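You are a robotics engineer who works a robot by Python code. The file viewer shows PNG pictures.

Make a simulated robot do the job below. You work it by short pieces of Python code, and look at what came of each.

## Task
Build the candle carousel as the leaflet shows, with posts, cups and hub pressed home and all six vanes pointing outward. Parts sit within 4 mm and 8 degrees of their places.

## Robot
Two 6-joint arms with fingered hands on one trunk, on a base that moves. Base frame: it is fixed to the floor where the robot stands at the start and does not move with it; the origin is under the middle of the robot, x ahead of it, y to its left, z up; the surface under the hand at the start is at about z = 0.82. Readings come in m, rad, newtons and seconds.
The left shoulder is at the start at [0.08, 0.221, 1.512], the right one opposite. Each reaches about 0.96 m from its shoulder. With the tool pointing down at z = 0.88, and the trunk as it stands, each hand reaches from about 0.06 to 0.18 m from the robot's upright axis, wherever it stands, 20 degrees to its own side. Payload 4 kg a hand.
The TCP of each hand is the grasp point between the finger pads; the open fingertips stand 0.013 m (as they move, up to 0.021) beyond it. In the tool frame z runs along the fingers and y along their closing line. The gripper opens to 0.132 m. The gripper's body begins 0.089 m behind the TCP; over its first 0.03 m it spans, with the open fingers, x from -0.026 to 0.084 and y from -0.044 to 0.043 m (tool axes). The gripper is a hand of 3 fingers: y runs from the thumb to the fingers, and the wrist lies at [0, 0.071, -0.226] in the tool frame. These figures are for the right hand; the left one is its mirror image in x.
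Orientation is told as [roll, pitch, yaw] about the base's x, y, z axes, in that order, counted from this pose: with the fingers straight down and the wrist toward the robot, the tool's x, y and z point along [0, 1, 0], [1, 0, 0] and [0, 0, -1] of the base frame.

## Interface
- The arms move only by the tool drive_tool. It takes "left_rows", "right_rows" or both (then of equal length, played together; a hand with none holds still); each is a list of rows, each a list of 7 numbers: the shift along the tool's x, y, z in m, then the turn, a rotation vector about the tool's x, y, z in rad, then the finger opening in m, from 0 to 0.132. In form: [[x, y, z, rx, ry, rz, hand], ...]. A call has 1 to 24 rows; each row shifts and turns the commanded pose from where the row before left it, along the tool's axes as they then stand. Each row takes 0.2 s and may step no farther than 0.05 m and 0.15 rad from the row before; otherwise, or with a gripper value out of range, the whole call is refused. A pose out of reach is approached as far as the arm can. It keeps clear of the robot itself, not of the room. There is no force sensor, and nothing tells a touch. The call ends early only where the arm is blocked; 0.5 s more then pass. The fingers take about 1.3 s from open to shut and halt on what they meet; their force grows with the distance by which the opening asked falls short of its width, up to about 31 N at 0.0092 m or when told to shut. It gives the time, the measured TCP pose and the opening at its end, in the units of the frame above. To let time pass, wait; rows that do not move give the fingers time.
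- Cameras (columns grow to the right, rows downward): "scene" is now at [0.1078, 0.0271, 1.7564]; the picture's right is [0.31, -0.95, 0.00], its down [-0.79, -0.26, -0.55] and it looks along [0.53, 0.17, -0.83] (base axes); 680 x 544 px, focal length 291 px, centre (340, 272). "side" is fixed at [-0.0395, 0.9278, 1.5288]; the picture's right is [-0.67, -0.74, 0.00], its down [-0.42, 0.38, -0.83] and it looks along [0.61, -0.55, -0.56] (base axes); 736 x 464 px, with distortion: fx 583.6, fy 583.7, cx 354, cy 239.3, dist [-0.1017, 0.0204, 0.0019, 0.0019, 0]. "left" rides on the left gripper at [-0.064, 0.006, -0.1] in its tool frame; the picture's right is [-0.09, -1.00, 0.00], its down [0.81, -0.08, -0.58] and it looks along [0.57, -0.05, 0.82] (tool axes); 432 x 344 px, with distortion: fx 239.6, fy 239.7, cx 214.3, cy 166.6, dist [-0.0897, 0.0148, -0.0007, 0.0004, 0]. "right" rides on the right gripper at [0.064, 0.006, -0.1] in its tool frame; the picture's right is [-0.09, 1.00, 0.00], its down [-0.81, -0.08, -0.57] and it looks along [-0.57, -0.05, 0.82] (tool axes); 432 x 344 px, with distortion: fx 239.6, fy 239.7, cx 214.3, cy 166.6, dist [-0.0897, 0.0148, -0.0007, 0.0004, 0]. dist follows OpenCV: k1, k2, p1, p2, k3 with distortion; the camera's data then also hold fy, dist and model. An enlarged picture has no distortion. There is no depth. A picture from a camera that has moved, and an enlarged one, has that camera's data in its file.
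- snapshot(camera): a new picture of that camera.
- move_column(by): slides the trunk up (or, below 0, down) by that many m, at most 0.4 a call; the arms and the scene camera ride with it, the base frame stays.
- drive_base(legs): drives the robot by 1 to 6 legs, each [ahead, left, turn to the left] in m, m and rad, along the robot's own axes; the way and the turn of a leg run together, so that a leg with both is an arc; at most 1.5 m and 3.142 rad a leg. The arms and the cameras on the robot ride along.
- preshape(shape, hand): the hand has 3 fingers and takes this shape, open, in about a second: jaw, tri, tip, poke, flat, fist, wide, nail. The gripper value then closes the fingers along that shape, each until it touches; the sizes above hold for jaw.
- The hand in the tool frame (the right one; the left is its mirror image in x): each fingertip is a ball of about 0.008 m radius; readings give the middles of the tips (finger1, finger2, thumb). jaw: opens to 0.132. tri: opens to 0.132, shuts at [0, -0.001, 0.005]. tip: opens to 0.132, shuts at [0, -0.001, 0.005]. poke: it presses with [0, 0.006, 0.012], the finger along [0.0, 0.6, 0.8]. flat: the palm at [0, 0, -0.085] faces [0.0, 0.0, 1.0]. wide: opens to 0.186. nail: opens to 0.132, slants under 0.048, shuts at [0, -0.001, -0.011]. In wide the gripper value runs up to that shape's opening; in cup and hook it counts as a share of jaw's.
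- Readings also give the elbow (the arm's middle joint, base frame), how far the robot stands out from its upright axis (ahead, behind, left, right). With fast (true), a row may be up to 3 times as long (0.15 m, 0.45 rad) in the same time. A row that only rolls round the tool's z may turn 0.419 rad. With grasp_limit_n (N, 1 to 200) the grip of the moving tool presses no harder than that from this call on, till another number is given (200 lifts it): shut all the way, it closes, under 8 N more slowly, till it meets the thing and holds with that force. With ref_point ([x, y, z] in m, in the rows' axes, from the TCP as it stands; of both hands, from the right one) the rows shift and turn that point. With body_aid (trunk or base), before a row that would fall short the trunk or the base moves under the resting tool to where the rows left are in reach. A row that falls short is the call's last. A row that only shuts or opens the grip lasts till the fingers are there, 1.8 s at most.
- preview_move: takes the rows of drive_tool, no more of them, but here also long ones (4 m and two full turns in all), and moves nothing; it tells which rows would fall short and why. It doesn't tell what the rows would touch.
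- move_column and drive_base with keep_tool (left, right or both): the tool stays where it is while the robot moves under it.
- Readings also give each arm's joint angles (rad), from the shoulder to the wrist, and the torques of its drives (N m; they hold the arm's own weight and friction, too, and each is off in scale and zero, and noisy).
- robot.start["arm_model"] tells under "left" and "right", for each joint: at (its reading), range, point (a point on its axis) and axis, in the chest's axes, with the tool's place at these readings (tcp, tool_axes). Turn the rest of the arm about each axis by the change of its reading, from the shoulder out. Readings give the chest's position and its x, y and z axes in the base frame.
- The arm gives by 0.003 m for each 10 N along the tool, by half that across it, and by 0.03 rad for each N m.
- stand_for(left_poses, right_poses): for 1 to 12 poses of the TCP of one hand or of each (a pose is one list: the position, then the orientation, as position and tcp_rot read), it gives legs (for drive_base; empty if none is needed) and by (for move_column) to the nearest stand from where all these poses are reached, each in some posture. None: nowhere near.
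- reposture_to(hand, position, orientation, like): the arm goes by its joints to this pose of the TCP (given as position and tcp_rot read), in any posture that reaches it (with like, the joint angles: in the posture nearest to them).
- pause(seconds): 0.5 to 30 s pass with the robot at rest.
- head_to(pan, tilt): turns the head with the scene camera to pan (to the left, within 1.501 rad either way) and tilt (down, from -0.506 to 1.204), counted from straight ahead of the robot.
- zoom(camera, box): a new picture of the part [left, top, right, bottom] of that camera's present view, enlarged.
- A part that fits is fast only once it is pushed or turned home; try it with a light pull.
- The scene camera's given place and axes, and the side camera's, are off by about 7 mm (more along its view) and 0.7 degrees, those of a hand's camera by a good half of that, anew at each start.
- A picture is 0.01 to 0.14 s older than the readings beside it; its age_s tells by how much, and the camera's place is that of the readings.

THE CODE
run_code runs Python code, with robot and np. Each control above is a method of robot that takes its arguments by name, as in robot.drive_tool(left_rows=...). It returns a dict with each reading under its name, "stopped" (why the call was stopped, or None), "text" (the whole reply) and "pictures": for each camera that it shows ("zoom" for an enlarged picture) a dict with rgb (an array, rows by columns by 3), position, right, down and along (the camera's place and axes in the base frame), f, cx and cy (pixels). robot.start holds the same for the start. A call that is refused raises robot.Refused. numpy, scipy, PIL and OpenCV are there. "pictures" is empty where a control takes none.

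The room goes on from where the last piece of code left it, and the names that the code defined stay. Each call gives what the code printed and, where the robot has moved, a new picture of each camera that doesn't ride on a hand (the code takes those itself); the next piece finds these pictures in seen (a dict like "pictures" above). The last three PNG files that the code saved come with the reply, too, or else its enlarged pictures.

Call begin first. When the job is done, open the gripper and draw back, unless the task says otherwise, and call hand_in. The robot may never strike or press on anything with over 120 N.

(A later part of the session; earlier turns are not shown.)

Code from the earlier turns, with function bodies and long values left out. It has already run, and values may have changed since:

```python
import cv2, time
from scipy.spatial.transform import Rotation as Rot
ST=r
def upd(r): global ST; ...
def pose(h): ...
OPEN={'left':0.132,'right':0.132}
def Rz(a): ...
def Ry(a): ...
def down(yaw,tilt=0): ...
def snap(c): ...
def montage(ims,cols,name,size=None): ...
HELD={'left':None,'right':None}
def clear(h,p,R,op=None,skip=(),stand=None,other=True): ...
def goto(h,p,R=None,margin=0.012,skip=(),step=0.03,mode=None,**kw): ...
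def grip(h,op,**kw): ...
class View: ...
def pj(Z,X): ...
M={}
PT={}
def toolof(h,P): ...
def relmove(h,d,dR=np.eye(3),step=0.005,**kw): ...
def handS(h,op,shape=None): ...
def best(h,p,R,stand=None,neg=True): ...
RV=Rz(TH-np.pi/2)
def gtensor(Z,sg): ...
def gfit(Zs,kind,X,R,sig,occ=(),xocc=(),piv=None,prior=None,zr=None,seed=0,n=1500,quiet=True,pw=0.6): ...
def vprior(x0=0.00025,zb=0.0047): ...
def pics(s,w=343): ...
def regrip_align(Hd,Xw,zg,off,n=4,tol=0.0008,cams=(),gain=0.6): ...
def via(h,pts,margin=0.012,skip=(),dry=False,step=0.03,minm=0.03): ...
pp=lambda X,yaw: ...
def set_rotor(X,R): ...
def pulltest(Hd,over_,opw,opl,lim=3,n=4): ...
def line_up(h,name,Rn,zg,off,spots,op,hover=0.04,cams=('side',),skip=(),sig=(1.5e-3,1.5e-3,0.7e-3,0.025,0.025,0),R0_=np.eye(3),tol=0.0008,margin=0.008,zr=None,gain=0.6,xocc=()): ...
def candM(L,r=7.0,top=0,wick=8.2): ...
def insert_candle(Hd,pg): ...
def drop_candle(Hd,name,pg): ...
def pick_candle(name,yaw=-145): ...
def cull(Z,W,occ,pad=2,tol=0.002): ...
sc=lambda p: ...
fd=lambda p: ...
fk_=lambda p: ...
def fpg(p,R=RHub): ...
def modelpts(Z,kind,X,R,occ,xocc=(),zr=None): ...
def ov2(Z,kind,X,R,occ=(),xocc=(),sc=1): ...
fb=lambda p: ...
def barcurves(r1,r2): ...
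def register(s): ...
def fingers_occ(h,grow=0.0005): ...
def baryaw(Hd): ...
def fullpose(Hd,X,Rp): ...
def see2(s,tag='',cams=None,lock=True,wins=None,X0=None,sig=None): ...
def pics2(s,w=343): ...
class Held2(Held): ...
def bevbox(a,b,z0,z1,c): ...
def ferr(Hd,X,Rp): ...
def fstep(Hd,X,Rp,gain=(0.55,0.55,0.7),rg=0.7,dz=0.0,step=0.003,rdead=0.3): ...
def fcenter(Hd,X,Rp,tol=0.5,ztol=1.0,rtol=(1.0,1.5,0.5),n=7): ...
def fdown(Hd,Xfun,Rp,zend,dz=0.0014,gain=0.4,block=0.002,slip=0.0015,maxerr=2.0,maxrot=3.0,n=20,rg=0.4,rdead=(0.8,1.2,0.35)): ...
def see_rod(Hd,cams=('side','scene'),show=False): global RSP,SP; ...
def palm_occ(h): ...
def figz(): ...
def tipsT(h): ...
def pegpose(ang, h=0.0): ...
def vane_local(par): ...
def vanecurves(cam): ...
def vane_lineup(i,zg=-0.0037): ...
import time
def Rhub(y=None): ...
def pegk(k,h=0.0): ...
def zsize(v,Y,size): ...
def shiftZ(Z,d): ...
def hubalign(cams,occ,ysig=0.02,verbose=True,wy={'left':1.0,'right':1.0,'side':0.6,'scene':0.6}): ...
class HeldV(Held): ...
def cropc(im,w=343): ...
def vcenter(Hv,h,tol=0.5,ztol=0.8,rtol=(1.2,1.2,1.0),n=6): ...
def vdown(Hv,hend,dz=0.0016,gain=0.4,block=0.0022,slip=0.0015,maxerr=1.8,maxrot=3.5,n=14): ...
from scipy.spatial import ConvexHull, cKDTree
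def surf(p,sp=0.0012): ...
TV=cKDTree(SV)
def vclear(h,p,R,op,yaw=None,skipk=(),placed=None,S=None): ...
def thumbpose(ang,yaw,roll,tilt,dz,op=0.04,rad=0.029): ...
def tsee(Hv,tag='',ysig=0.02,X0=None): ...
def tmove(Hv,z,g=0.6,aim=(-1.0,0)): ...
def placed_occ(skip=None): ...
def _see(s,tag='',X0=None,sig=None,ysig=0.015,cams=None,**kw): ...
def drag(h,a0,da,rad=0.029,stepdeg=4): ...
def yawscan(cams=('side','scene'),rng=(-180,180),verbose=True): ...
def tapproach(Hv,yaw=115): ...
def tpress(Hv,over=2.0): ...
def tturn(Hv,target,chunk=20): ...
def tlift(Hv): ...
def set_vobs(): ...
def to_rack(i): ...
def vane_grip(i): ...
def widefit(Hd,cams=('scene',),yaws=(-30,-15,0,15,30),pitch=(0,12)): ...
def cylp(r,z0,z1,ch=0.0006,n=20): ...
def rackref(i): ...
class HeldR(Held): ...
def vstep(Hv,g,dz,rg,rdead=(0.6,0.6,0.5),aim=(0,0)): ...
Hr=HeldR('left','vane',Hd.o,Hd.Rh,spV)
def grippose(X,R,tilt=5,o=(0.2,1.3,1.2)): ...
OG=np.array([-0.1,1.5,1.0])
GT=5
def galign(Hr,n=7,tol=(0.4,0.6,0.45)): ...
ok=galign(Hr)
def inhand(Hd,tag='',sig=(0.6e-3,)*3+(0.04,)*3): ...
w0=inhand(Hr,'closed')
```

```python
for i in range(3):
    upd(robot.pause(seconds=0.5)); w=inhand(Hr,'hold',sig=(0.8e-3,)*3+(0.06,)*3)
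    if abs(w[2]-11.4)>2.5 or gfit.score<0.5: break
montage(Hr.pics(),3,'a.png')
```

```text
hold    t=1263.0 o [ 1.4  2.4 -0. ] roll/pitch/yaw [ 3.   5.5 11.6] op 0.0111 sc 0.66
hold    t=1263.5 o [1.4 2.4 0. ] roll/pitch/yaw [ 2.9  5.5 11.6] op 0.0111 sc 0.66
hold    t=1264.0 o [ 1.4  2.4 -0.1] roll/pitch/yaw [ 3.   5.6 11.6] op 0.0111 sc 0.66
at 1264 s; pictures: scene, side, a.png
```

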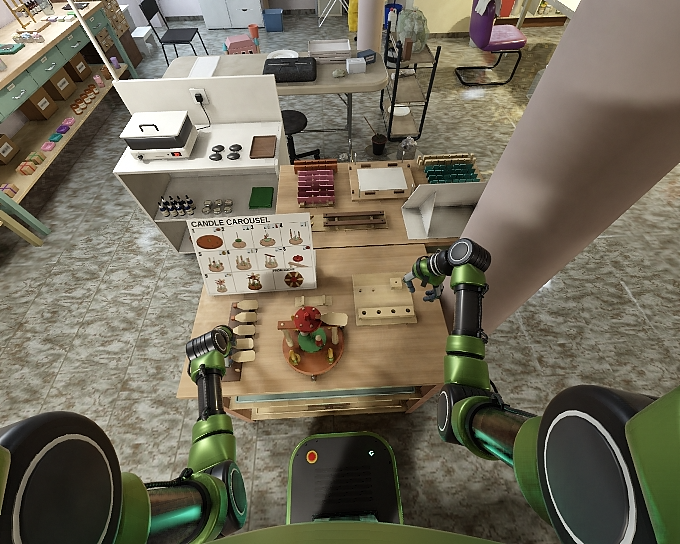

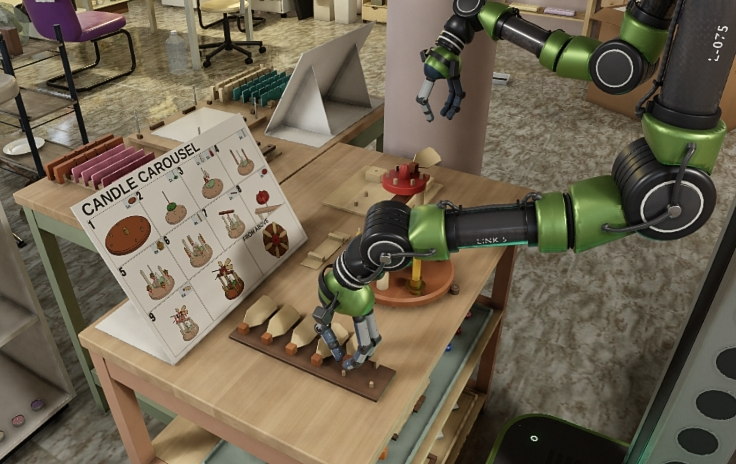

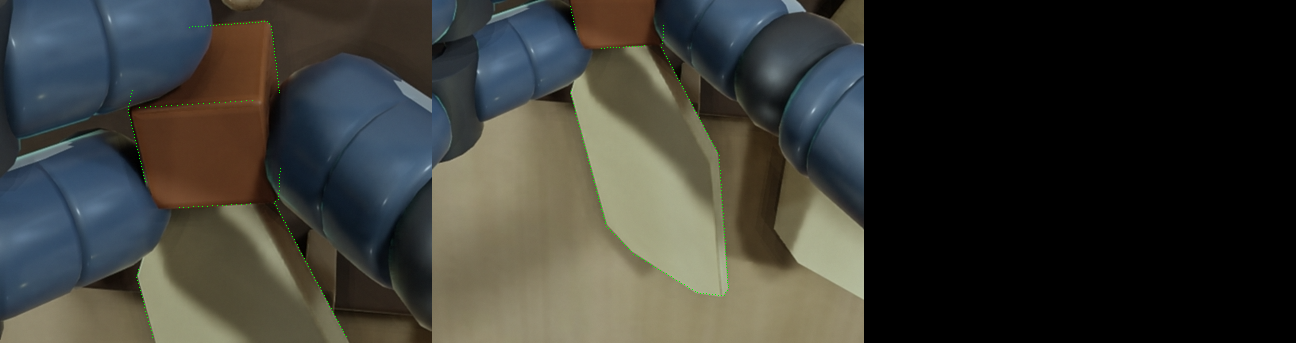

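```python
for i in range(3):
    relmove('left',[0,0,0.003],step=0.0015); w=inhand(Hr,'lift',sig=(0.8e-3,)*3+(0.08,)*3)
    if abs(w[2]-11.6)>3 or gfit.score<0.5: break
print(Hr.rel()); montage(Hr.pics(),3,'a.png')
```

```text
lift    t=1264.8 o [ 1.3  2.4 -0.1] roll/pitch/yaw [ 2.9  5.6 11.7] op 0.0111 sc 0.66
lift    t=1265.5 o [ 1.3  2.4 -0.2] roll/pitch/yaw [ 2.8  5.6 11.7] op 0.0111 sc 0.66
lift    t=1266.2 o [ 1.2  2.4 -0.3] roll/pitch/yaw [ 2.8  5.7 11.7] op 0.0111 sc 0.62
(array([ 9.8516, -1.06  , 24.5736]), array([-1.182 , 14.4654,  8.3479]))
at 1266 s; pictures: scene, side, a.png
```

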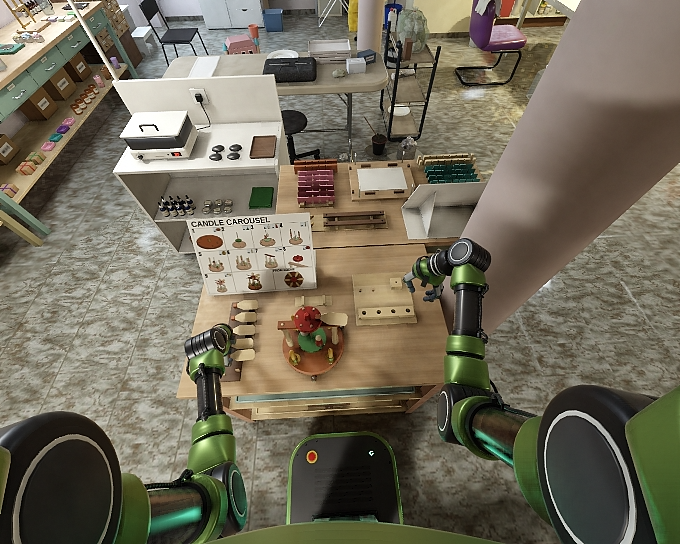

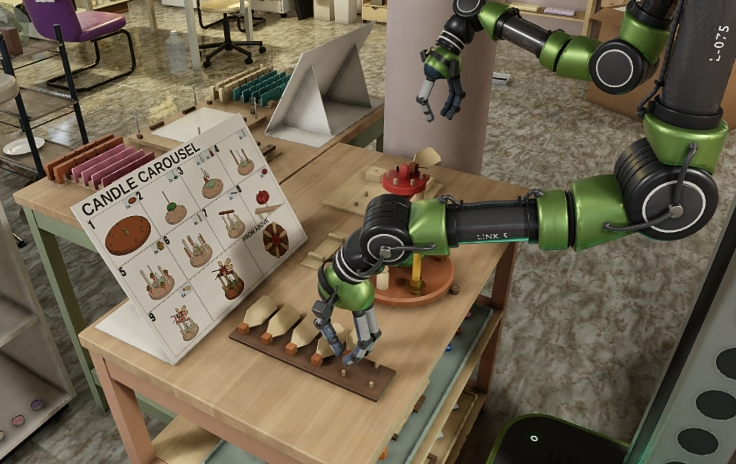

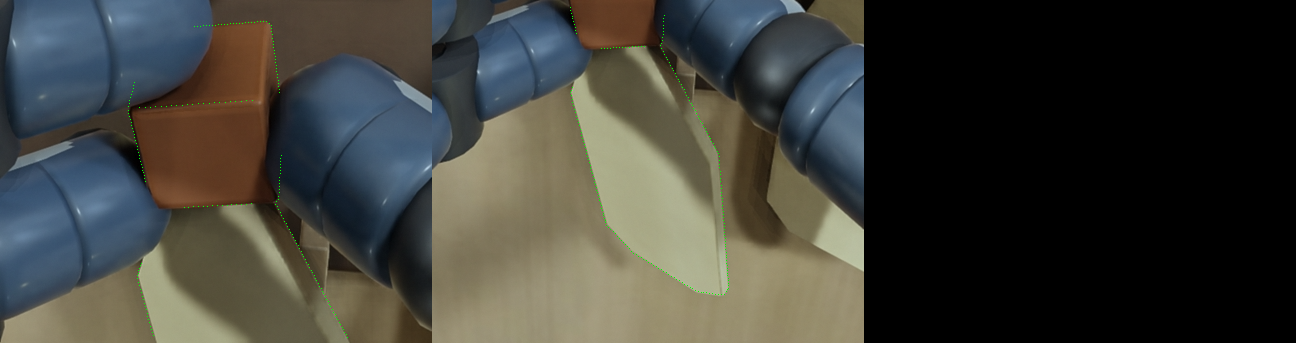

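```python
def tipS(Hd,op=None):
    S=handS(Hd.h,0.0113 if op is None else op).copy(); S[:,3]-=0.0005; return S
for hh in (0.012,0.008,0.005,0.003):
    X,Rp=pegk(3,hh); p,R=fullpose(Hr,X,Rp); print(hh,round(float(best('left',p,R)[0]),2),vclear('left',p,R,0.011,S=tipS(Hr)))
p,R=fullpose(Hr,PT['v4']+[0,0,0.025],RV); goto('left',p,R,mode='l',margin=0.003); inhand(Hr,'level',sig=(0.8e-3,)*3+(0.08,)*3)
t,Rm=pose('left'); rows=[list(map(float,Rm.T@np.array(d)))+[0,0,0,OPEN['left']] for d in ([0,0,0.015],[0,0,-0.015],[0,0,0.015],[0,0,-0.015])]
upd(robot.drive_tool(left_rows=rows)); inhand(Hr,'shaken',sig=(0.8e-3,)*3+(0.08,)*3)
montage(Hr.pics(),3,'a.png')
```

```text
0.012 0.33 [(np.float64(0.8), 'hub'), (np.float64(6.6), 4)]
0.008 0.34 [(np.float64(0.7), 'hub'), (np.float64(5.1), 4)]
0.005 0.34 [(np.float64(0.7), 'hub'), (np.float64(3.7), 4)]
0.003 0.35 [(np.float64(0.7), 'hub'), (np.float64(3.1), 4)]
level   t=1267.3 o [ 1.3  2.6 -0.3] roll/pitch/yaw [ 3.1  6.2 12.2] op 0.0111 sc 0.65
shaken  t=1268.7 o [1.5 2.9 0.5] roll/pitch/yaw [ 4.1  7.6 14.7] op 0.0074 sc 0.67
at 1269 s; pictures: scene, side, a.png
```

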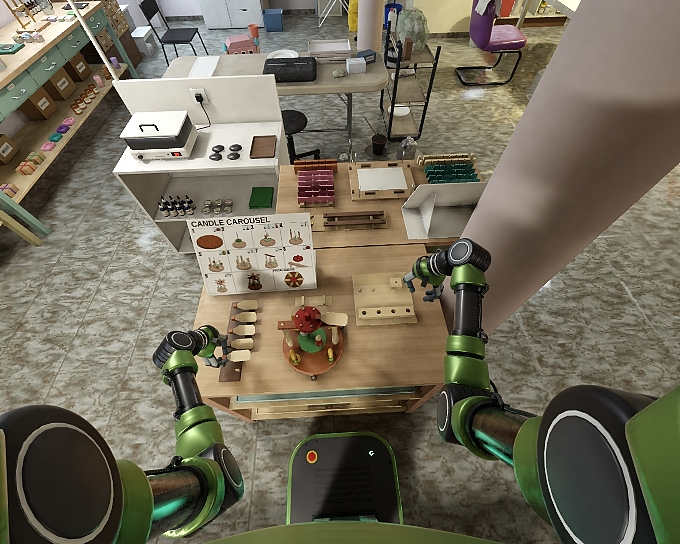

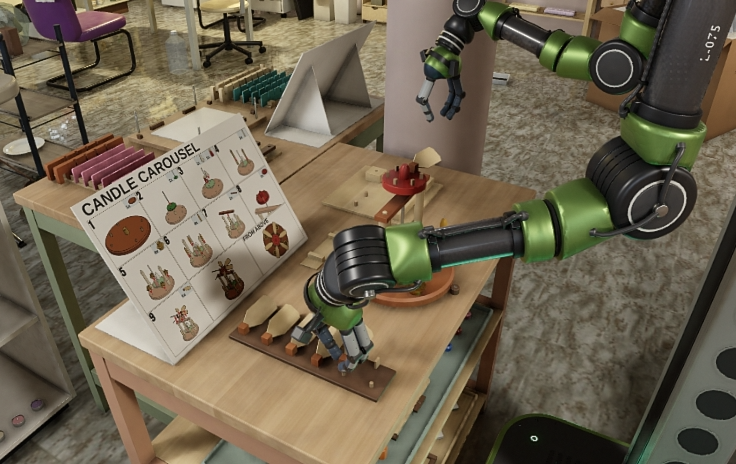

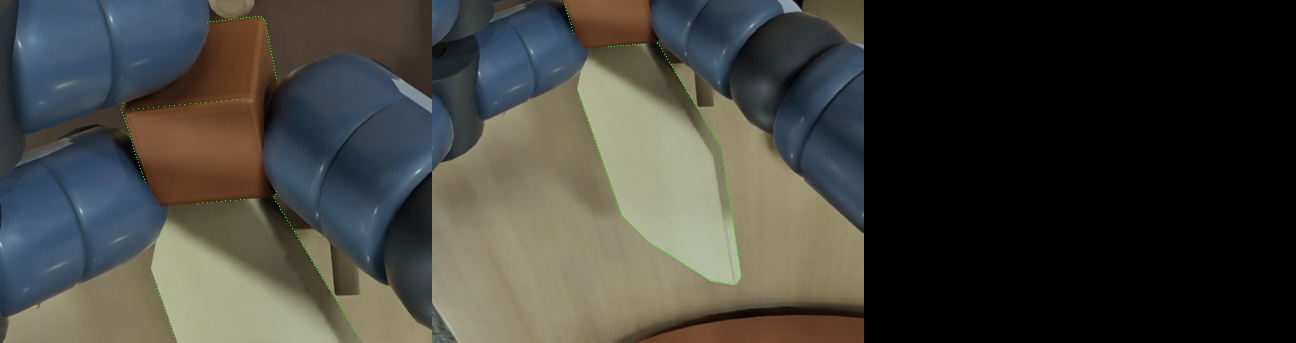

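```python
def vcenter(Hv,h,tol=0.5,ztol=0.8,rtol=(1.2,1.2,1.0),n=6):
    for i in range(n+1):
        e,w=Hv.rel(); ez=e[2]-h*1000
        if np.hypot(*e[:2])<tol and abs(ez)<ztol and (np.abs(w)<np.array(rtol)).all(): print('   centred'); return True
        if i==n: break
        g=0.55 if np.hypot(*e[:2])<2.5 else 0.8; Rh0=Hv.Rh.copy(); vstep(Hv,(g,g),-ez/1000*(0.85 if abs(ez)>2.5 else 0.6),0.75,np.array(rtol)*0.5); Hv.see('centre')
        if gfit.score<0.52 or np.degrees(Rot.from_matrix(Hv.Rh@Rh0.T).magnitude())>4: print('   slipping or fit lost'); return False
    print('   not centred'); return False
def vstep(Hv,g,dz,rg,rdead=(0.6,0.6,0.5),aim=(0,0)):
    e,w=Hv.rel(); Rp=Hv.tgt()[1]; w=np.where(np.abs(w)<np.array(rdead),0,w); dR=Rot.from_rotvec(Rp@np.radians(-w*rg)).as_matrix(); m=Hv.X+Hv.R@[0,0,-0.015]
    d=Rp@np.array([-(e[0]-aim[0])*g[0]/1000,-(e[1]-aim[1])*g[1]/1000,dz])+dR@(Hv.t-m)-(Hv.t-m); relmove(Hv.h,d,dR,step=0.0018)
Hr.sig=(0.8e-3,)*3+(0.03,)*3; Hr.see('hover')
if vcenter(Hr,0.0115,tol=0.6,ztol=1.0,rtol=(2,2,2.5),n=5): print(vdown(Hr,0.0012,dz=0.002,maxrot=6),Hr.over)
montage(Hr.hpics()+Hr.pics(),3,'a.png')
```

```text
left:[0.7 0.8 0.4]/0.67/[172, 40] scene:[0.8 0.6 0.4]/0.68/[269]
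hover   t=1268.7 mouth rad/tan/up [ 1.2 -1.1 23.7] rot [1.4 1.5 3.1] | in hand [1.7 2.9 0.7] [ 0.138  0.053 -0.989] op 0.0074 sc 0.68
    left:[ 0.2 -0.5  1. ]/0.63/[149, 22] scene:[1.1 0.8 0.3]/0.68/[265]
centre  t=1270.5 mouth rad/tan/up [ 0.2 -1.2 14.2] rot [-1.6  7.6  5.4] | in hand [2.7 2.9 0.2] [ 0.246 -0.009 -0.969] op 0.0096 sc 0.64
   slipping or fit lost
at 1270 s; pictures: scene, side, a.png
```

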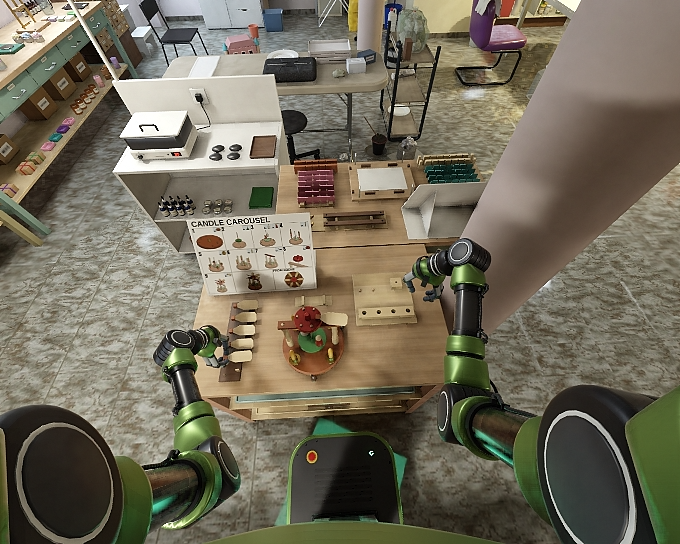

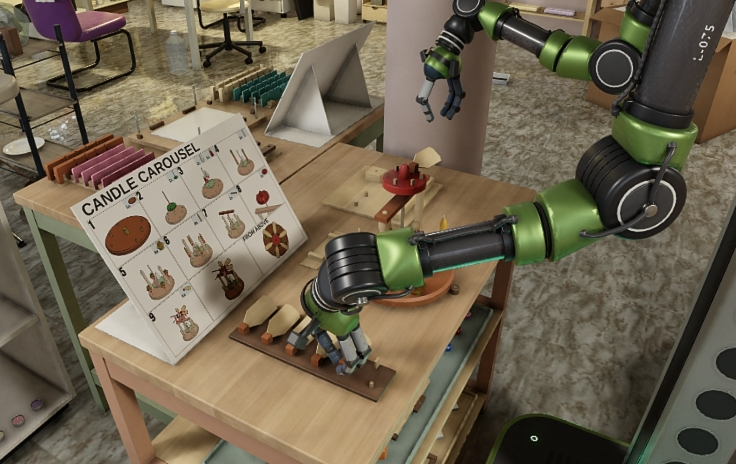

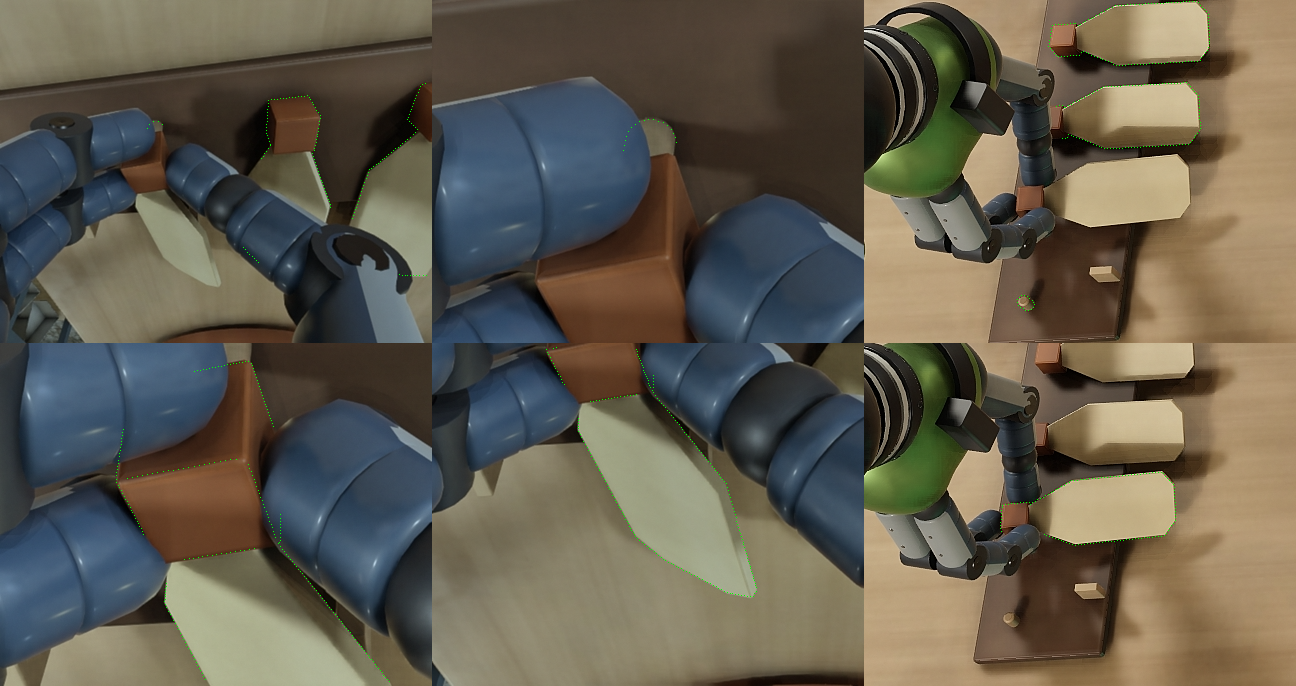

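```python
Hr.sig=(0.9e-3,)*3+(0.05,)*3
for i in range(7):
    e,w=Hr.rel()
    if e[2]<1.5 or gfit.score<0.5 or np.hypot(*e[:2])>3: break
    dz=-min(3.0 if i==0 else 2.2,e[2]-0.8)/1000; g=0.7 if e[2]>9 else 0.3; vstep(Hr,(g,g),dz,0.0); Hr.see('down')
    if e[2]-Hr.rel()[0][2]<0.4 and e[2]<11: print('stuck'); break
montage(Hr.hpics()+Hr.pics(),3,'a.png')
```

```text
left:[0.1 0.7 0.4]/0.64/[150, 9] scene:[1.  0.9 0.4]/0.69/[264]
down    t=1271.4 mouth rad/tan/up [-0.4 -0.  10.4] rot [-0.8  7.2  5.9] | in hand [2.8 2.9 0.4] [ 0.243  0.006 -0.97 ] op 0.0089 sc 0.66
    left:[ 0.5 -0.3  0.5]/0.64/[151, 6] scene:[1.1 0.9 0.4]/0.69/[263]
down    t=1272.4 mouth rad/tan/up [-0.2  0.2  7.6] rot [-1.5  5.1  3.8] | in hand [2.4 2.3 0.4] [ 0.206  0.007 -0.978] op 0.01 sc 0.67
    left:[-0.6  0.2  1.1]/0.65/[144] scene:[1.1 0.9 0.4]/0.69/[263]
down    t=1273.4 mouth rad/tan/up [-0.  -0.1  6.4] rot [-0.1  3.6  5. ] | in hand [2.1 3.  0.2] [ 0.188  0.036 -0.982] op 0.0096 sc 0.67
    left:[ 0.8 -0.3  0.6]/0.65/[141] scene:[1.2 0.7 0.5]/0.69/[263]
down    t=1274.1 mouth rad/tan/up [ 0.2 -0.1  4.1] rot [-0.7  1.6  4.9] | in hand [ 1.6  3.1 -0.2] [ 0.152  0.035 -0.988] op 0.0086 sc 0.67
    left:[ 0.9 -0.1  0.4]/0.66/[139] scene:[1.1 0.7 0.5]/0.69/[263]
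down    t=1274.9 mouth rad/tan/up [0.2 0.1 2.3] rot [-0.3 -0.7  4.6] | in hand [ 1.2  3.1 -0.4] [ 0.118  0.054 -0.992] op 0.0085 sc 0.68
    left:[-0.1 -0.1  0.3]/0.67/[130] scene:[1.1 0.8 0.4]/0.69/[261]
down    t=1275.5 mouth rad/tan/up [0.3 0.3 1.6] rot [ 1.5 -1.1  4.6] | in hand [ 0.8  3.4 -1. ] [ 0.119  0.085 -0.989] op 0.0085 sc 0.68
    left:[ 0.7 -0.2 -0. ]/0.66/[126] scene:[1.  0.9 0.4]/0.69/[261]
down    t=1276.0 mouth rad/tan/up [0.2 0.3 0.1] rot [ 1.6 -2.3  4.5] | in hand [ 0.7  3.4 -1.2] [ 0.1    0.093 -0.991] op 0.0085 sc 0.68
at 1276 s; pictures: scene, side, a.png
```

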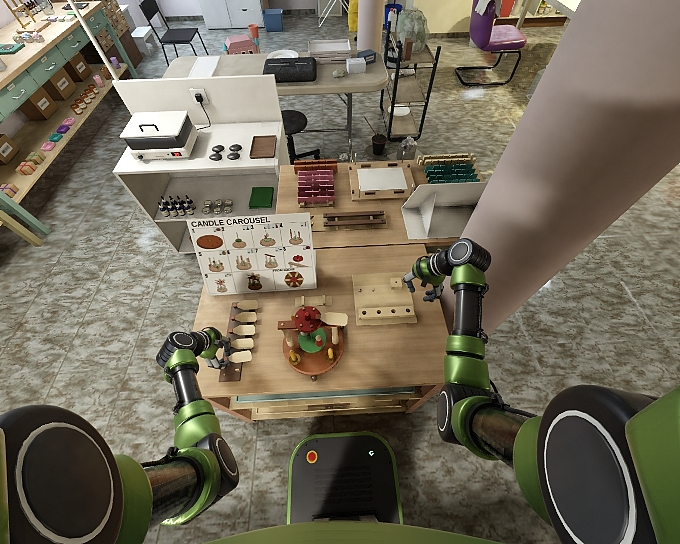

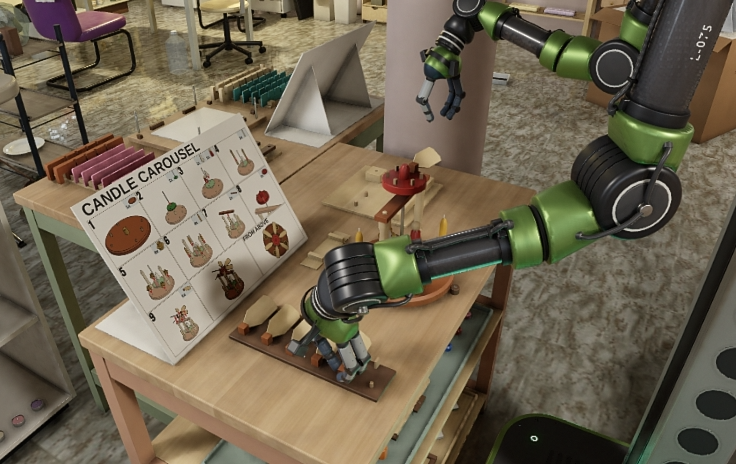

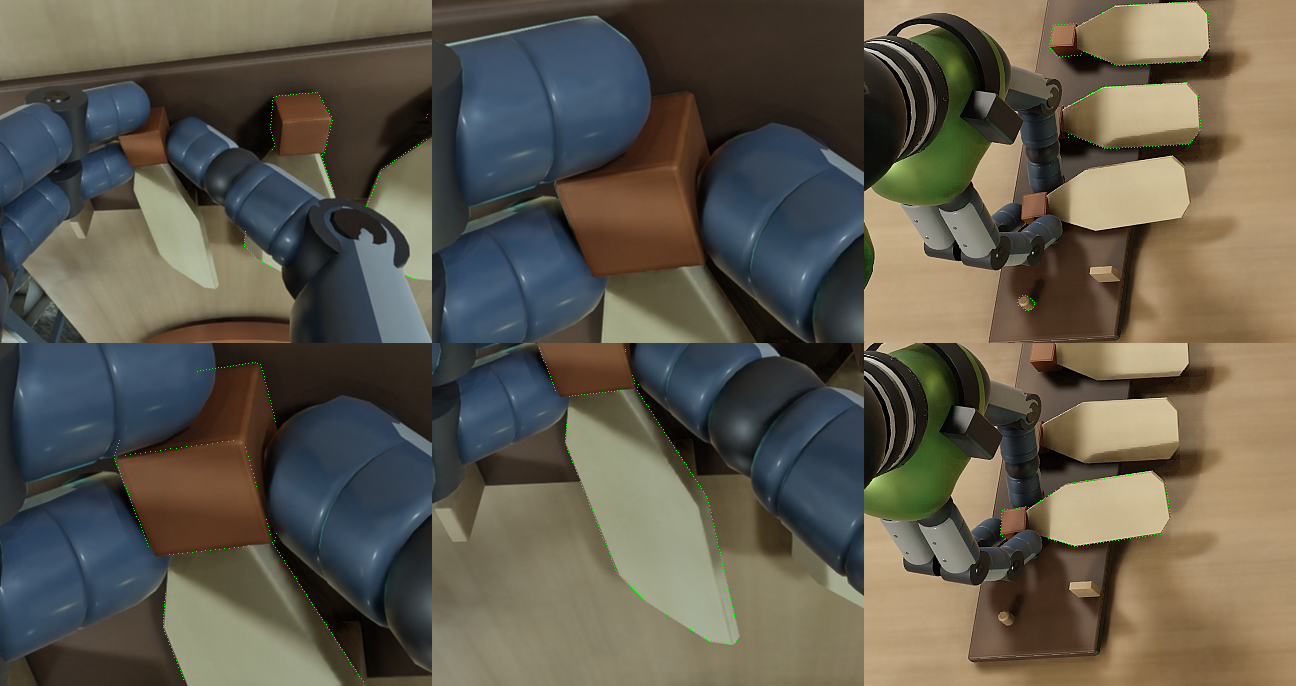

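```python
e,w=Hr.rel(); dR=Rz(np.radians(-5.0)); m=Hr.X; relmove('left',dR@(Hr.t-m)-(Hr.t-m),dR,step=0.002); Hr.see('turned')
X0=(Hr.X.copy(),Hr.R.copy()); grip('left',0.021,grasp_limit_n=200); upd(robot.pause(seconds=0.5)); relmove('left',[0,0,0.02],step=0.004); Hr.see('free',X0=X0); HELD['left']=None
montage(Hr.hpics()+Hr.pics(),3,'a.png')
```

```text
left:[ 0.3 -0.3  0.6]/0.66/[131] scene:[1.2 0.9 0.4]/0.69/[256]
turned  t=1276.6 mouth rad/tan/up [0.3 0.1 0.4] rot [ 1.2 -1.2  2.2] | in hand [ 1.1  3.4 -0.9] [ 0.116  0.083 -0.99 ] op 0.0086 sc 0.68
    left:[-0.2 -0.7  0.7]/0.68/[165] scene:[1.3 0.9 0.4]/0.69/[263]
free    t=1279.8 mouth rad/tan/up [ 0.2 -0.3 -0.1] rot [ 0.3 -0.5  0.4] | in hand [-1.   2.2 19.1] [ 0.124  0.064 -0.99 ] op 0.0211 sc 0.67
at 1280 s; pictures: scene, side, a.png
```

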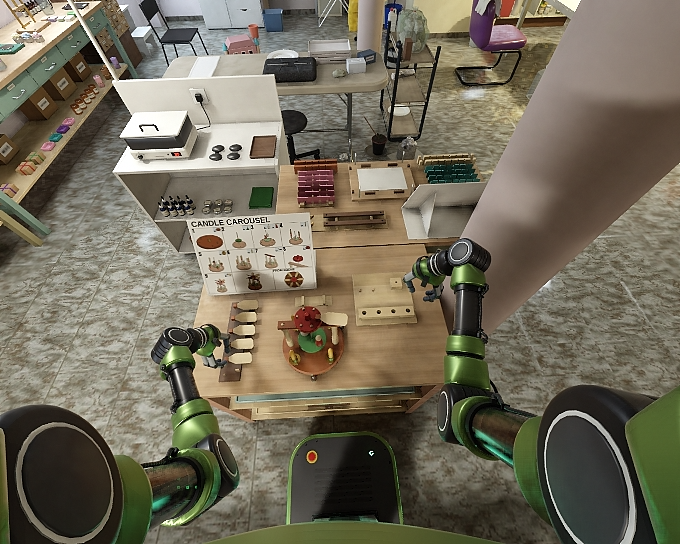

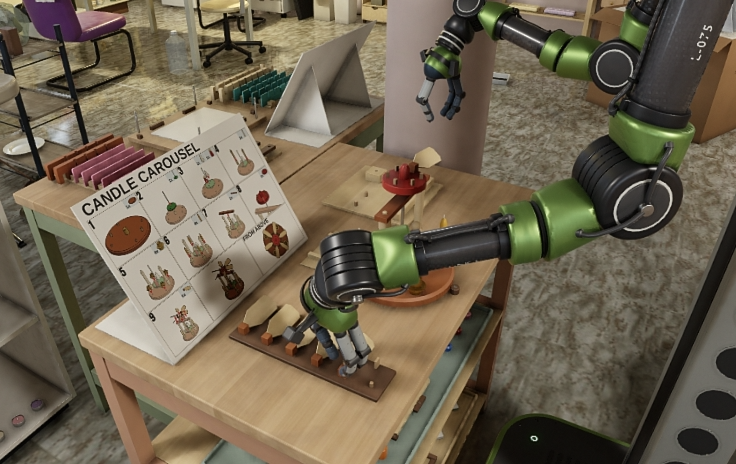

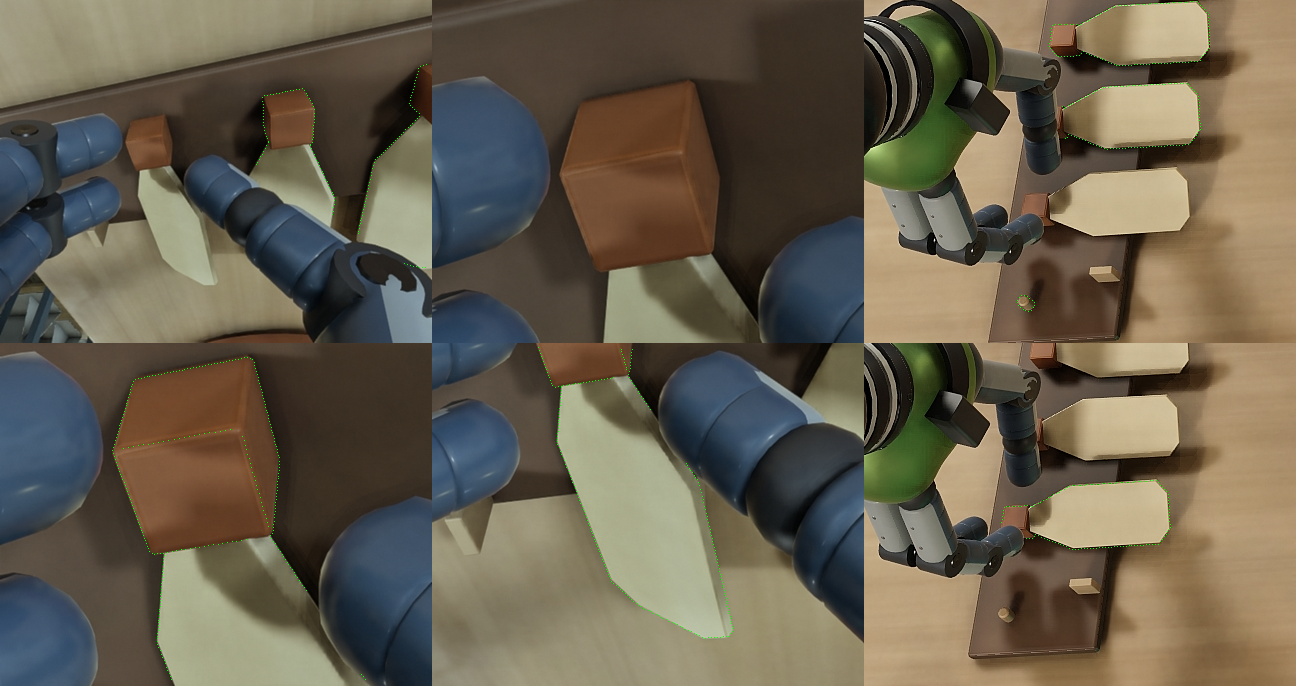

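```python
v=View('left'); t,Rm=toolof('left',v.P); op=0.021; y=op/2+0.0085; ims=[]
for nm,c in (('f-',(-0.012,y,0.005)),('f+',(0.012,y,0.005)),('th',(0,-y,0.004))):
    C=t+Rm@np.array(c); Z=v.z(C,36); im=cv2.resize(Z['rgb'],None,fx=1.5,fy=1.5,interpolation=cv2.INTER_CUBIC)
    d=C-Z['position']; D=np.linalg.norm(d); d/=D; e1=np.cross(d,Z['down']); e1/=np.linalg.norm(e1); e2=np.cross(d,e1)
    for a in np.linspace(0,6.283,90):
        u=(pj(Z,C+0.008*D/np.sqrt(D*D-0.008**2)*(np.cos(a)*e1+np.sin(a)*e2))[0]+.5)*1.5-.5; cv2.circle(im,(int(round(u[0])),int(round(u[1]))),1,(0,255,0),-1)
    ims.append(im); print(nm,'px/mm %.1f'%(Z['f']/D*1.5e-3))
montage(ims,3,'a.png',size=(576,458)); print(ST['left_fingertips'])
```

```text
f- px/mm 19.9
f+ px/mm 18.0
th px/mm 19.2
[[-0.0116, 0.0176, 0.0052], [0.0123, 0.018, 0.0051], [0.0002, -0.0198, 0.0037]]
at 1280 s; pictures: a.png
```

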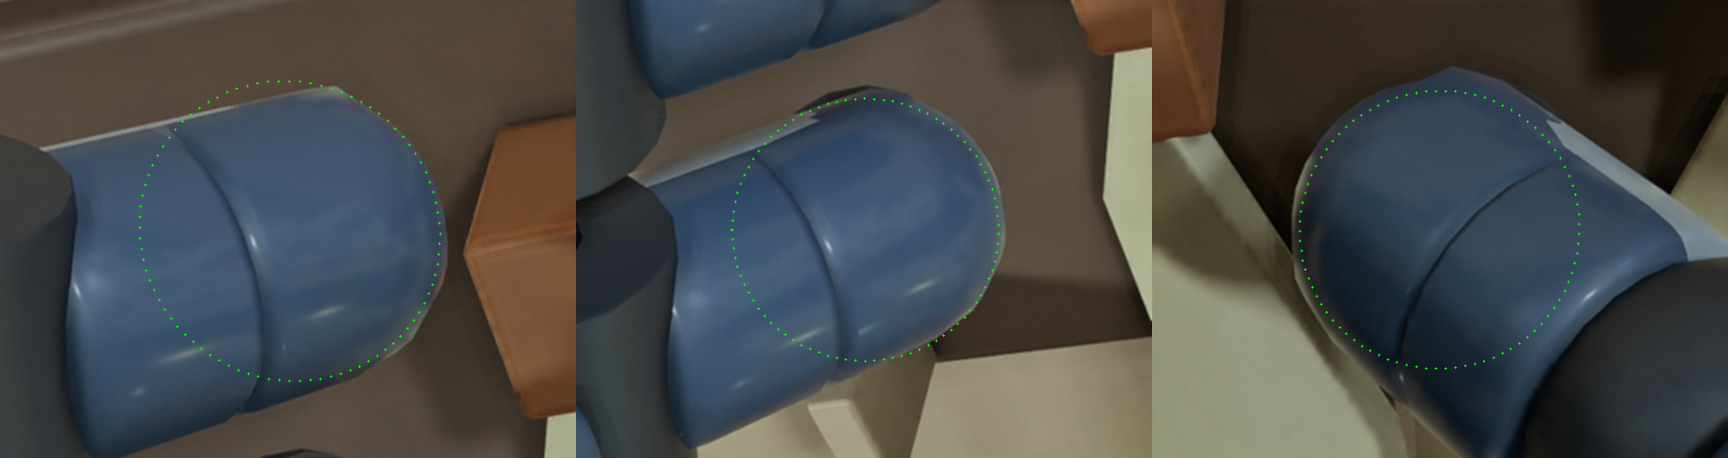

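```python
cp,sp_=np.cos(np.radians(33.5)),np.sin(np.radians(33.5)); POLY=np.array([[6.5,-6.3],[30.2,-17.5],[77.7,-17.5],[84,-9.7],[84,9.7],[77.7,17.5],[30.2,17.5],[6.5,6.3]])
def cp_block(c): return np.clip(c,[-6.6,-6.6,-14.8],[6.6,6.6,-0.4]),0.4
def cp_blade(c):
    d=c-[0,0,-4.5]; u=np.array([d[0],d[1]*cp+d[2]*sp_]); n=np.clip(-d[1]*sp_+d[2]*cp,-1,1); A=POLY;B=np.roll(POLY,-1,0); E=B-A
    if not ((E[:,0]*(u[1]-A[:,1])-E[:,1]*(u[0]-A[:,0]))>=0).all():
        t=np.clip(((u-A)*E).sum(1)/(E*E).sum(1),0,1); Q=A+E*t[:,None]; u=Q[np.linalg.norm(Q-u,axis=1).argmin()]
    return np.array([u[0],u[1]*cp-n*sp_,u[1]*sp_+n*cp-4.5]),0.0
def simgrip(o,rpy,F=5.0,T=25,dt=0.01,kc=12.0,b=0.3,kf=1.7,coupled=False,out=(2,6,24.9),handpitch=5):
    # frame: x outward, y to thumb, z up; tips 4.7 below the tool origin ; mm, N
    X=np.array([o[0],-o[1],-o[2]],float); R=Rot.from_rotvec(np.radians(rpy)).as_matrix(); xs=[-12,12,0]; zs=[-5,-5,-4]; sg=[-1,-1,1]; y=np.array([-17.,-17,17]); res=[]; g=Ry(np.radians(handpitch))@[0,0,-0.043]
    for it in range(int(T/dt)):
        A=np.diag([0.02]*3+[2.0]*3+[0.25,0.25,0.5]); f=np.zeros(9); r=R@[31,0,-5.5]; f[:3]+=g; f[3:6]+=np.cross(r,g); nb=0
        for i in range(3):
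            Fi=F*(0.5 if i<2 else 1); f[6+i]+=-sg[i]*Fi-(kf*(y[i]-y[1-i])*0.5 if i<2 else 0)-(0.25 if i<2 else 0.5)*2*((y[0]+y[1])/2+y[2]+2.0)
            for j,fn in enumerate((cp_block,cp_blade)):
                c=np.array([xs[i],y[i],zs[i]]); q,rr=fn(R.T@(c-X)); q=R@q+X; d=np.linalg.norm(c-q); pen=8.0+rr-d
                if pen>0:
                    n=(c-q)/d; r=q-X; J=np.zeros((3,9)); J[:,:3]=np.eye(3); J[:,3:6]=-np.array([[0,-r[2],r[1]],[r[2],0,-r[0]],[-r[1],r[0],0]]); J[1,6+i]=-1
                    f+=J.T@(-n*kc*pen); A+=J.T@(b*min(1,pen*kc/0.5)*(np.eye(3)-np.outer(n,n))+kc*dt*1.5*np.outer(n,n))@J; nb+=j
        vv=np.linalg.solve(A,f)*dt
        if it<40: vv[:6]=0
        X=X+vv[:3]; R=Rot.from_rotvec(vv[3:6]).as_matrix()@R; y=y+vv[6:]
        if any(abs(it*dt-q)<dt/2 for q in out): res.append(f'o{np.round([X[0],-X[1],-X[2]],1)} rpy{np.degrees(Rot.from_matrix(R).as_rotvec()).round(0)} b{nb}')
        if abs(X[2])>15: res.append('lost %.1f'%(it*dt)); break
    return res
t0=time.time()
for o,rpy in [((0.5,1,1.5),(0,5,0)),((0,1,1.5),(0,5,0)),((-0.7,1,1.5),(0,5,0)),((-1.5,1,1.5),(0,5,0)),((0,1,1.5),(0,5,-4)),((-0.7,1,0),(0,5,0))]: print(o,rpy,simgrip(o,rpy,dt=0.02,T=13,out=(2,6,12.9)))
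print(time.time()-t0)
```

```text
(0.5, 1, 1.5) (0, 5, 0) ['o[0.4 2.2 1.5] rpy[2. 2. 6.] b0', 'o[1.8 3.8 1.3] rpy[-0. 11. 25.] b0', 'o[3.4 3.  1.5] rpy[-3. 23. 25.] b0']
(0, 1, 1.5) (0, 5, 0) ['o[0.  2.1 1.7] rpy[ 3.  4. -2.] b1', 'o[-0.6  2.6  2.8] rpy[  5.   8. -11.] b1', 'o[-2.9  2.9 10. ] rpy[ 19.  82. -18.] b0']
(-0.7, 1, 1.5) (0, 5, 0) ['o[-0.3  2.3  1.8] rpy[ 4.  6. -6.] b1', 'o[-0.2  3.8  3.5] rpy[  7.  18. -20.] b1', 'o[-3.   2.9 10.2] rpy[ 20.  87. -18.] b0']
(-1.5, 1, 1.5) (0, 5, 0) ['o[-0.4  2.5  1.9] rpy[ 5.  8. -9.] b1', 'o[-0.3  4.3  5.6] rpy[ 11.  41. -23.] b0', 'o[-2.9  2.9 10.2] rpy[ 21.  88. -18.] b0']
(0, 1, 1.5) (0, 5, -4) ['o[-0.   2.1  1.7] rpy[ 3.  5. -3.] b1', 'o[-0.5  2.8  2.9] rpy[  6.  10. -13.] b1', 'o[-3.   2.9 10.1] rpy[ 20.  84. -18.] b0']
(-0.7, 1, 0) (0, 5, 0) ['o[0.3 2.2 0.5] rpy[4. 7. 0.] b1', 'o[0.6 2.3 1.4] rpy[2. 2. 9.] b0', 'o[2.7 3.4 1.2] rpy[-2. 18. 25.] b0']
1.8201024532318115
at 1280 s; pictures: none, as the robot has not moved
```

```python
def pinch2(x0=3.5,z0=-5.5,lam=30,ymid=0.8):
    # returns o,Rh of the vane in the (left) tool frame ; thumb + outer finger across the block
    g=13.4; T=np.array([0,-g+ymid,4.0]); F=np.array([12,g+ymid,5.0]); ey=(T-F)/np.linalg.norm(T-F); ez=np.array([0,0,-1.0]); ez=ez-ey*(ez@ey); ez/=np.linalg.norm(ez); ex=np.cross(ey,ez)
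    Rh=np.c_[ex,ey,ez]@Ry(np.radians(-lam)); o=(T+F)/2-Rh@[x0,0,z0]; return o/1000,Rh
def hand2(op,h='left'):
    S=handS(h,op).copy(); S[:,3]-=0.0004; return S
def digits(S): 
    n=(len(S)); f1=S[(np.abs(S[:,0]-0.012)<1e-6)&(S[:,2]>-0.089)]; f2=S[(np.abs(S[:,0]+0.012)<1e-6)&(S[:,2]>-0.089)]; th=S[(np.abs(S[:,0])<1e-6)&(S[:,2]>-0.089)&(S[:,1]<0)]; return f1,f2,th
TBl=cKDTree(surf(M['vane'][1])); TBk=cKDTree(surf(M['vane'][0]))
def dmin(T,S,o,Rh): return round(float((T.query((S[:,:3]-o)@Rh)[0]-S[:,3]).min()*1000),1)
class G_: pass
for x0,z0,lam in [(3.5,-5.5,25),(3.5,-5.5,30),(3.5,-5.5,35),(3.5,-5.5,42),(2,-5,30),(2,-5,38),(4,-7,35),(4,-7,42)]:
    G=G_(); G.o,G.Rh=pinch2(x0,z0,lam); fo_,fi_,th_=digits(hand2(0.0105)); fi7=digits(hand2(0.005))[1]
    s=f'{x0},{z0},{lam}: blade-outer {dmin(TBl,fo_,G.o,G.Rh)} blade-thumb {dmin(TBl,th_,G.o,G.Rh)} block-inner {dmin(TBk,fi_,G.o,G.Rh)}/{dmin(TBk,fi7,G.o,G.Rh)} |'
    for hh in (0.004,0.001):
        p,R=fullpose(G,*pegk(3,hh)); s+=' '+str([(float(a),b) for a,b in vclear('left',p,R,0,placed={4:0,2:0},S=np.vstack([hand2(0.0105),hand2(0.006),hand2(0.018)]))])
    print(s)
    print('      rack',[round(float(best('left',*fullpose(G,PT[f'v{i}'],RV))[0]),2) for i in range(5)],clear('left',*fullpose(G,PT['v3'],RV),op=0.02,skip=('v3#',))[:2],'hub',{a:round(float(best('left',*fullpose(G,*pegpose(a,0.01)))[0]),2) for a in range(150,300,15)})
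```

```text
3.5,-5.5,25: blade-outer 1.0 blade-thumb 2.3 block-inner 2.0/0.8 | [(-2.1, 'hub'), (3.0, 2), (5.3, 4)] [(-2.7, 'hub'), (2.0, 2), (5.3, 4)]
      rack [0.54, 0.57, 0.6, 0.64, 0.41] [(-0.0036, 'v2#n'), (-0.001, 'v2#r')] hub {150: 0.02, 165: 0.21, 180: 0.39, 195: 0.44, 210: 0.47, 225: 0.5, 240: 0.32, 255: 0.06, 270: -0.1, 285: 0.11}
3.5,-5.5,30: blade-outer 1.0 blade-thumb 2.4 block-inner 2.0/0.9 | [(-0.7, 'hub'), (3.4, 2), (5.2, 4)] [(-1.8, 'hub'), (2.4, 2), (5.2, 4)]
      rack [0.36, 0.44, 0.48, 0.52, 0.41] [(-0.0046, 'v2#n'), (-0.0014, 'v2#r')] hub {150: 0.1, 165: 0.3, 180: 0.41, 195: 0.42, 210: 0.46, 225: 0.52, 240: 0.3, 255: 0.05, 270: -0.1, 285: 0.1}
3.5,-5.5,35: blade-outer 1.0 blade-thumb 2.4 block-inner 2.2/1.1 | [(1.0, 'hub'), (3.8, 2), (5.2, 4)] [(-0.4, 'hub'), (2.7, 2), (5.2, 4)]
      rack [0.12, 0.29, 0.34, 0.38, 0.4] [(-0.0054, 'v2#n'), (-0.0015, 'v2#r')] hub {150: 0.18, 165: 0.4, 180: 0.39, 195: 0.41, 210: 0.46, 225: 0.54, 240: 0.28, 255: 0.04, 270: -0.1, 285: 0.09}
3.5,-5.5,42: blade-outer 1.0 blade-thumb 2.4 block-inner 2.7/1.6 | [(1.8, 'hub'), (4.3, 2), (5.0, 4)] [(0.5, 'hub'), (3.1, 2), (5.0, 4)]
      rack [-9.0, 0.05, 0.13, 0.17, 0.18] [(-0.0083, 'vp'), (-0.0065, 'v2#n')] hub {150: 0.29, 165: 0.39, 180: 0.38, 195: 0.41, 210: 0.47, 225: 0.5, 240: 0.24, 255: 0.02, 270: -0.11, 285: 0.08}
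2,-5,30: blade-outer 1.7 blade-thumb 2.7 block-inner 3.5/2.4 | [(-1.6, 'hub'), (2.4, 2), (3.9, 4)] [(-3.0, 'hub'), (1.5, 2), (3.9, 4)]
      rack [0.36, 0.44, 0.49, 0.52, 0.41] [(-0.004, 'v2#n'), (-0.0016, 'v2#r')] hub {150: 0.1, 165: 0.3, 180: 0.41, 195: 0.42, 210: 0.46, 225: 0.52, 240: 0.3, 255: 0.05, 270: -0.11, 285: 0.1}
2,-5,38: blade-outer 1.7 blade-thumb 2.7 block-inner 3.8/2.7 | [(1.0, 'hub'), (2.9, 2), (3.8, 4)] [(-0.6, 'hub'), (2.1, 2), (3.8, 4)]
      rack [-0.08, 0.19, 0.26, 0.29, 0.31] [(-0.0055, 'v2#n'), (-0.0021, 'v2#r')] hub {150: 0.22, 165: 0.4, 180: 0.39, 195: 0.41, 210: 0.46, 225: 0.54, 240: 0.27, 255: 0.03, 270: -0.11, 285: 0.08}
4,-7,35: blade-outer 0.6 blade-thumb 2.9 block-inner 0.9/-0.3 | [(0.6, 'hub'), (3.7, 2), (5.6, 4)] [(-0.7, 'hub'), (2.0, 2), (5.6, 4)]
      rack [0.1, 0.28, 0.34, 0.37, 0.4] [(-0.0064, 'v2#n'), (-0.0026, 'vrack')] hub {150: 0.18, 165: 0.4, 180: 0.4, 195: 0.41, 210: 0.46, 225: 0.54, 240: 0.27, 255: 0.03, 270: -0.1, 285: 0.09}
4,-7,42: blade-outer 0.6 blade-thumb 2.9 block-inner 1.2/0.1 | [(1.5, 'hub'), (4.1, 2), (5.4, 4)] [(-0.9, 'hub'), (2.5, 2), (5.4, 4)]
      rack [-9.0, 0.04, 0.12, 0.16, 0.17] [(-0.0087, 'vp'), (-0.007, 'v2#n')] hub {150: 0.29, 165: 0.4, 180: 0.38, 195: 0.41, 210: 0.48, 225: 0.5, 240: 0.24, 255: 0.02, 270: -0.1, 285: 0.08}
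at 1280 s; pictures: none, as the robot has not moved
```

```python
def rackclear(G,i,op,dz=0.0):
    p,R=fullpose(G,PT[f'v{i}']+[0,0,dz],RV); S=hand2(op); W=S[:,:3]@R.T+p; out={}
    for j in (i,i-1,i-2):
        if j>=0: out[f'v{j}']=round(float((TV.query((W-PT[f'v{j}'])@RV)[0]-S[:,3]).min()*1000),1)
    out['plate']=round(float((W[:,2]-S[:,3]).min()-0.8297)*1000,1); HELD['left']=None
    return out,clear('left',p,R,op,skip=('v0','v1','v2','v3','v4','vrack'))[:2],round(float(best('left',p,R)[0]),2)
for x0,z0,lam in [(3.5,-5.5,32),(3.5,-5.5,35),(3,-5,35),(3,-5,38)]:
    G=G_(); G.o,G.Rh=pinch2(x0,z0,lam); print(x0,z0,lam,(G.o*1000).round(1))
    for i in range(5): print('   ',i,rackclear(G,i,0.019))
```

```text
3.5 -5.5 32 [0.7 3.3 1.7]
    0 ({'v0': 3.0, 'plate': -0.2}, [(0.0091, 'table'), (0.0204, 'leaf2')], 0.27)
    1 ({'v1': 3.0, 'v0': 4.7, 'plate': -0.2}, [(0.0091, 'table'), (0.0213, 'vp')], 0.38)
    2 ({'v2': 3.0, 'v1': 4.7, 'v0': 42.0, 'plate': -0.2}, [(0.0091, 'table'), (0.0187, 'vp')], 0.43)
    3 ({'v3': 3.0, 'v2': 4.7, 'v1': 42.0, 'plate': -0.2}, [(0.0091, 'table'), (0.025, 'vp')], 0.46)
    4 ({'v4': 3.0, 'v3': 4.7, 'v2': 42.0, 'plate': -0.2}, [(0.0091, 'table'), (0.0435, 'vp')], 0.42)
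3.5 -5.5 35 [0.5 3.3 2. ]
    0 ({'v0': 3.0, 'plate': -0.3}, [(0.009, 'table'), (0.0194, 'leaf2')], 0.12)
    1 ({'v1': 3.0, 'v0': 4.2, 'plate': -0.3}, [(0.009, 'table'), (0.0108, 'vp')], 0.29)
    2 ({'v2': 3.0, 'v1': 4.2, 'v0': 40.8, 'plate': -0.3}, [(0.0079, 'vp'), (0.009, 'table')], 0.34)
    3 ({'v3': 3.0, 'v2': 4.2, 'v1': 40.8, 'plate': -0.3}, [(0.009, 'table'), (0.0146, 'vp')], 0.38)
    4 ({'v4': 3.0, 'v3': 4.2, 'v2': 40.8, 'plate': -0.3}, [(0.009, 'table'), (0.034, 'vp')], 0.4)
3 -5 35 [1.2 3.1 2.1]
    0 ({'v0': 3.0, 'plate': 0.2}, [(0.0095, 'table'), (0.0196, 'leaf2')], 0.13)
    1 ({'v1': 3.0, 'v0': 4.6, 'plate': 0.2}, [(0.0095, 'table'), (0.0113, 'vp')], 0.29)
    2 ({'v2': 3.0, 'v1': 4.6, 'v0': 41.1, 'plate': 0.2}, [(0.0084, 'vp'), (0.0095, 'table')], 0.34)
    3 ({'v3': 3.0, 'v2': 4.6, 'v1': 41.1, 'plate': 0.2}, [(0.0095, 'table'), (0.015, 'vp')], 0.38)
    4 ({'v4': 3.0, 'v3': 4.6, 'v2': 41.1, 'plate': 0.2}, [(0.0095, 'table'), (0.0345, 'vp')], 0.41)
3 -5 38 [1.1 3.1 2.4]
    0 ({'v0': 3.0, 'plate': 0.1}, [(0.0094, 'table'), (0.0152, 'vp')], -0.08)
    1 ({'v1': 3.0, 'v0': 4.1, 'plate': 0.1}, [(0.0009, 'vp'), (0.0094, 'table')], 0.19)
    2 ({'v2': 3.0, 'v1': 4.1, 'v0': 39.9, 'plate': 0.1}, [(-0.0021, 'vp'), (0.0094, 'table')], 0.26)
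    3 ({'v3': 3.0, 'v2': 4.1, 'v1': 39.9, 'plate': 0.1}, [(0.0049, 'vp'), (0.0094, 'table')], 0.29)
    4 ({'v4': 3.0, 'v3': 4.1, 'v2': 39.9, 'plate': 0.1}, [(0.0094, 'table'), (0.0254, 'vp')], 0.31)
at 1280 s; pictures: none, as the robot has not moved
```

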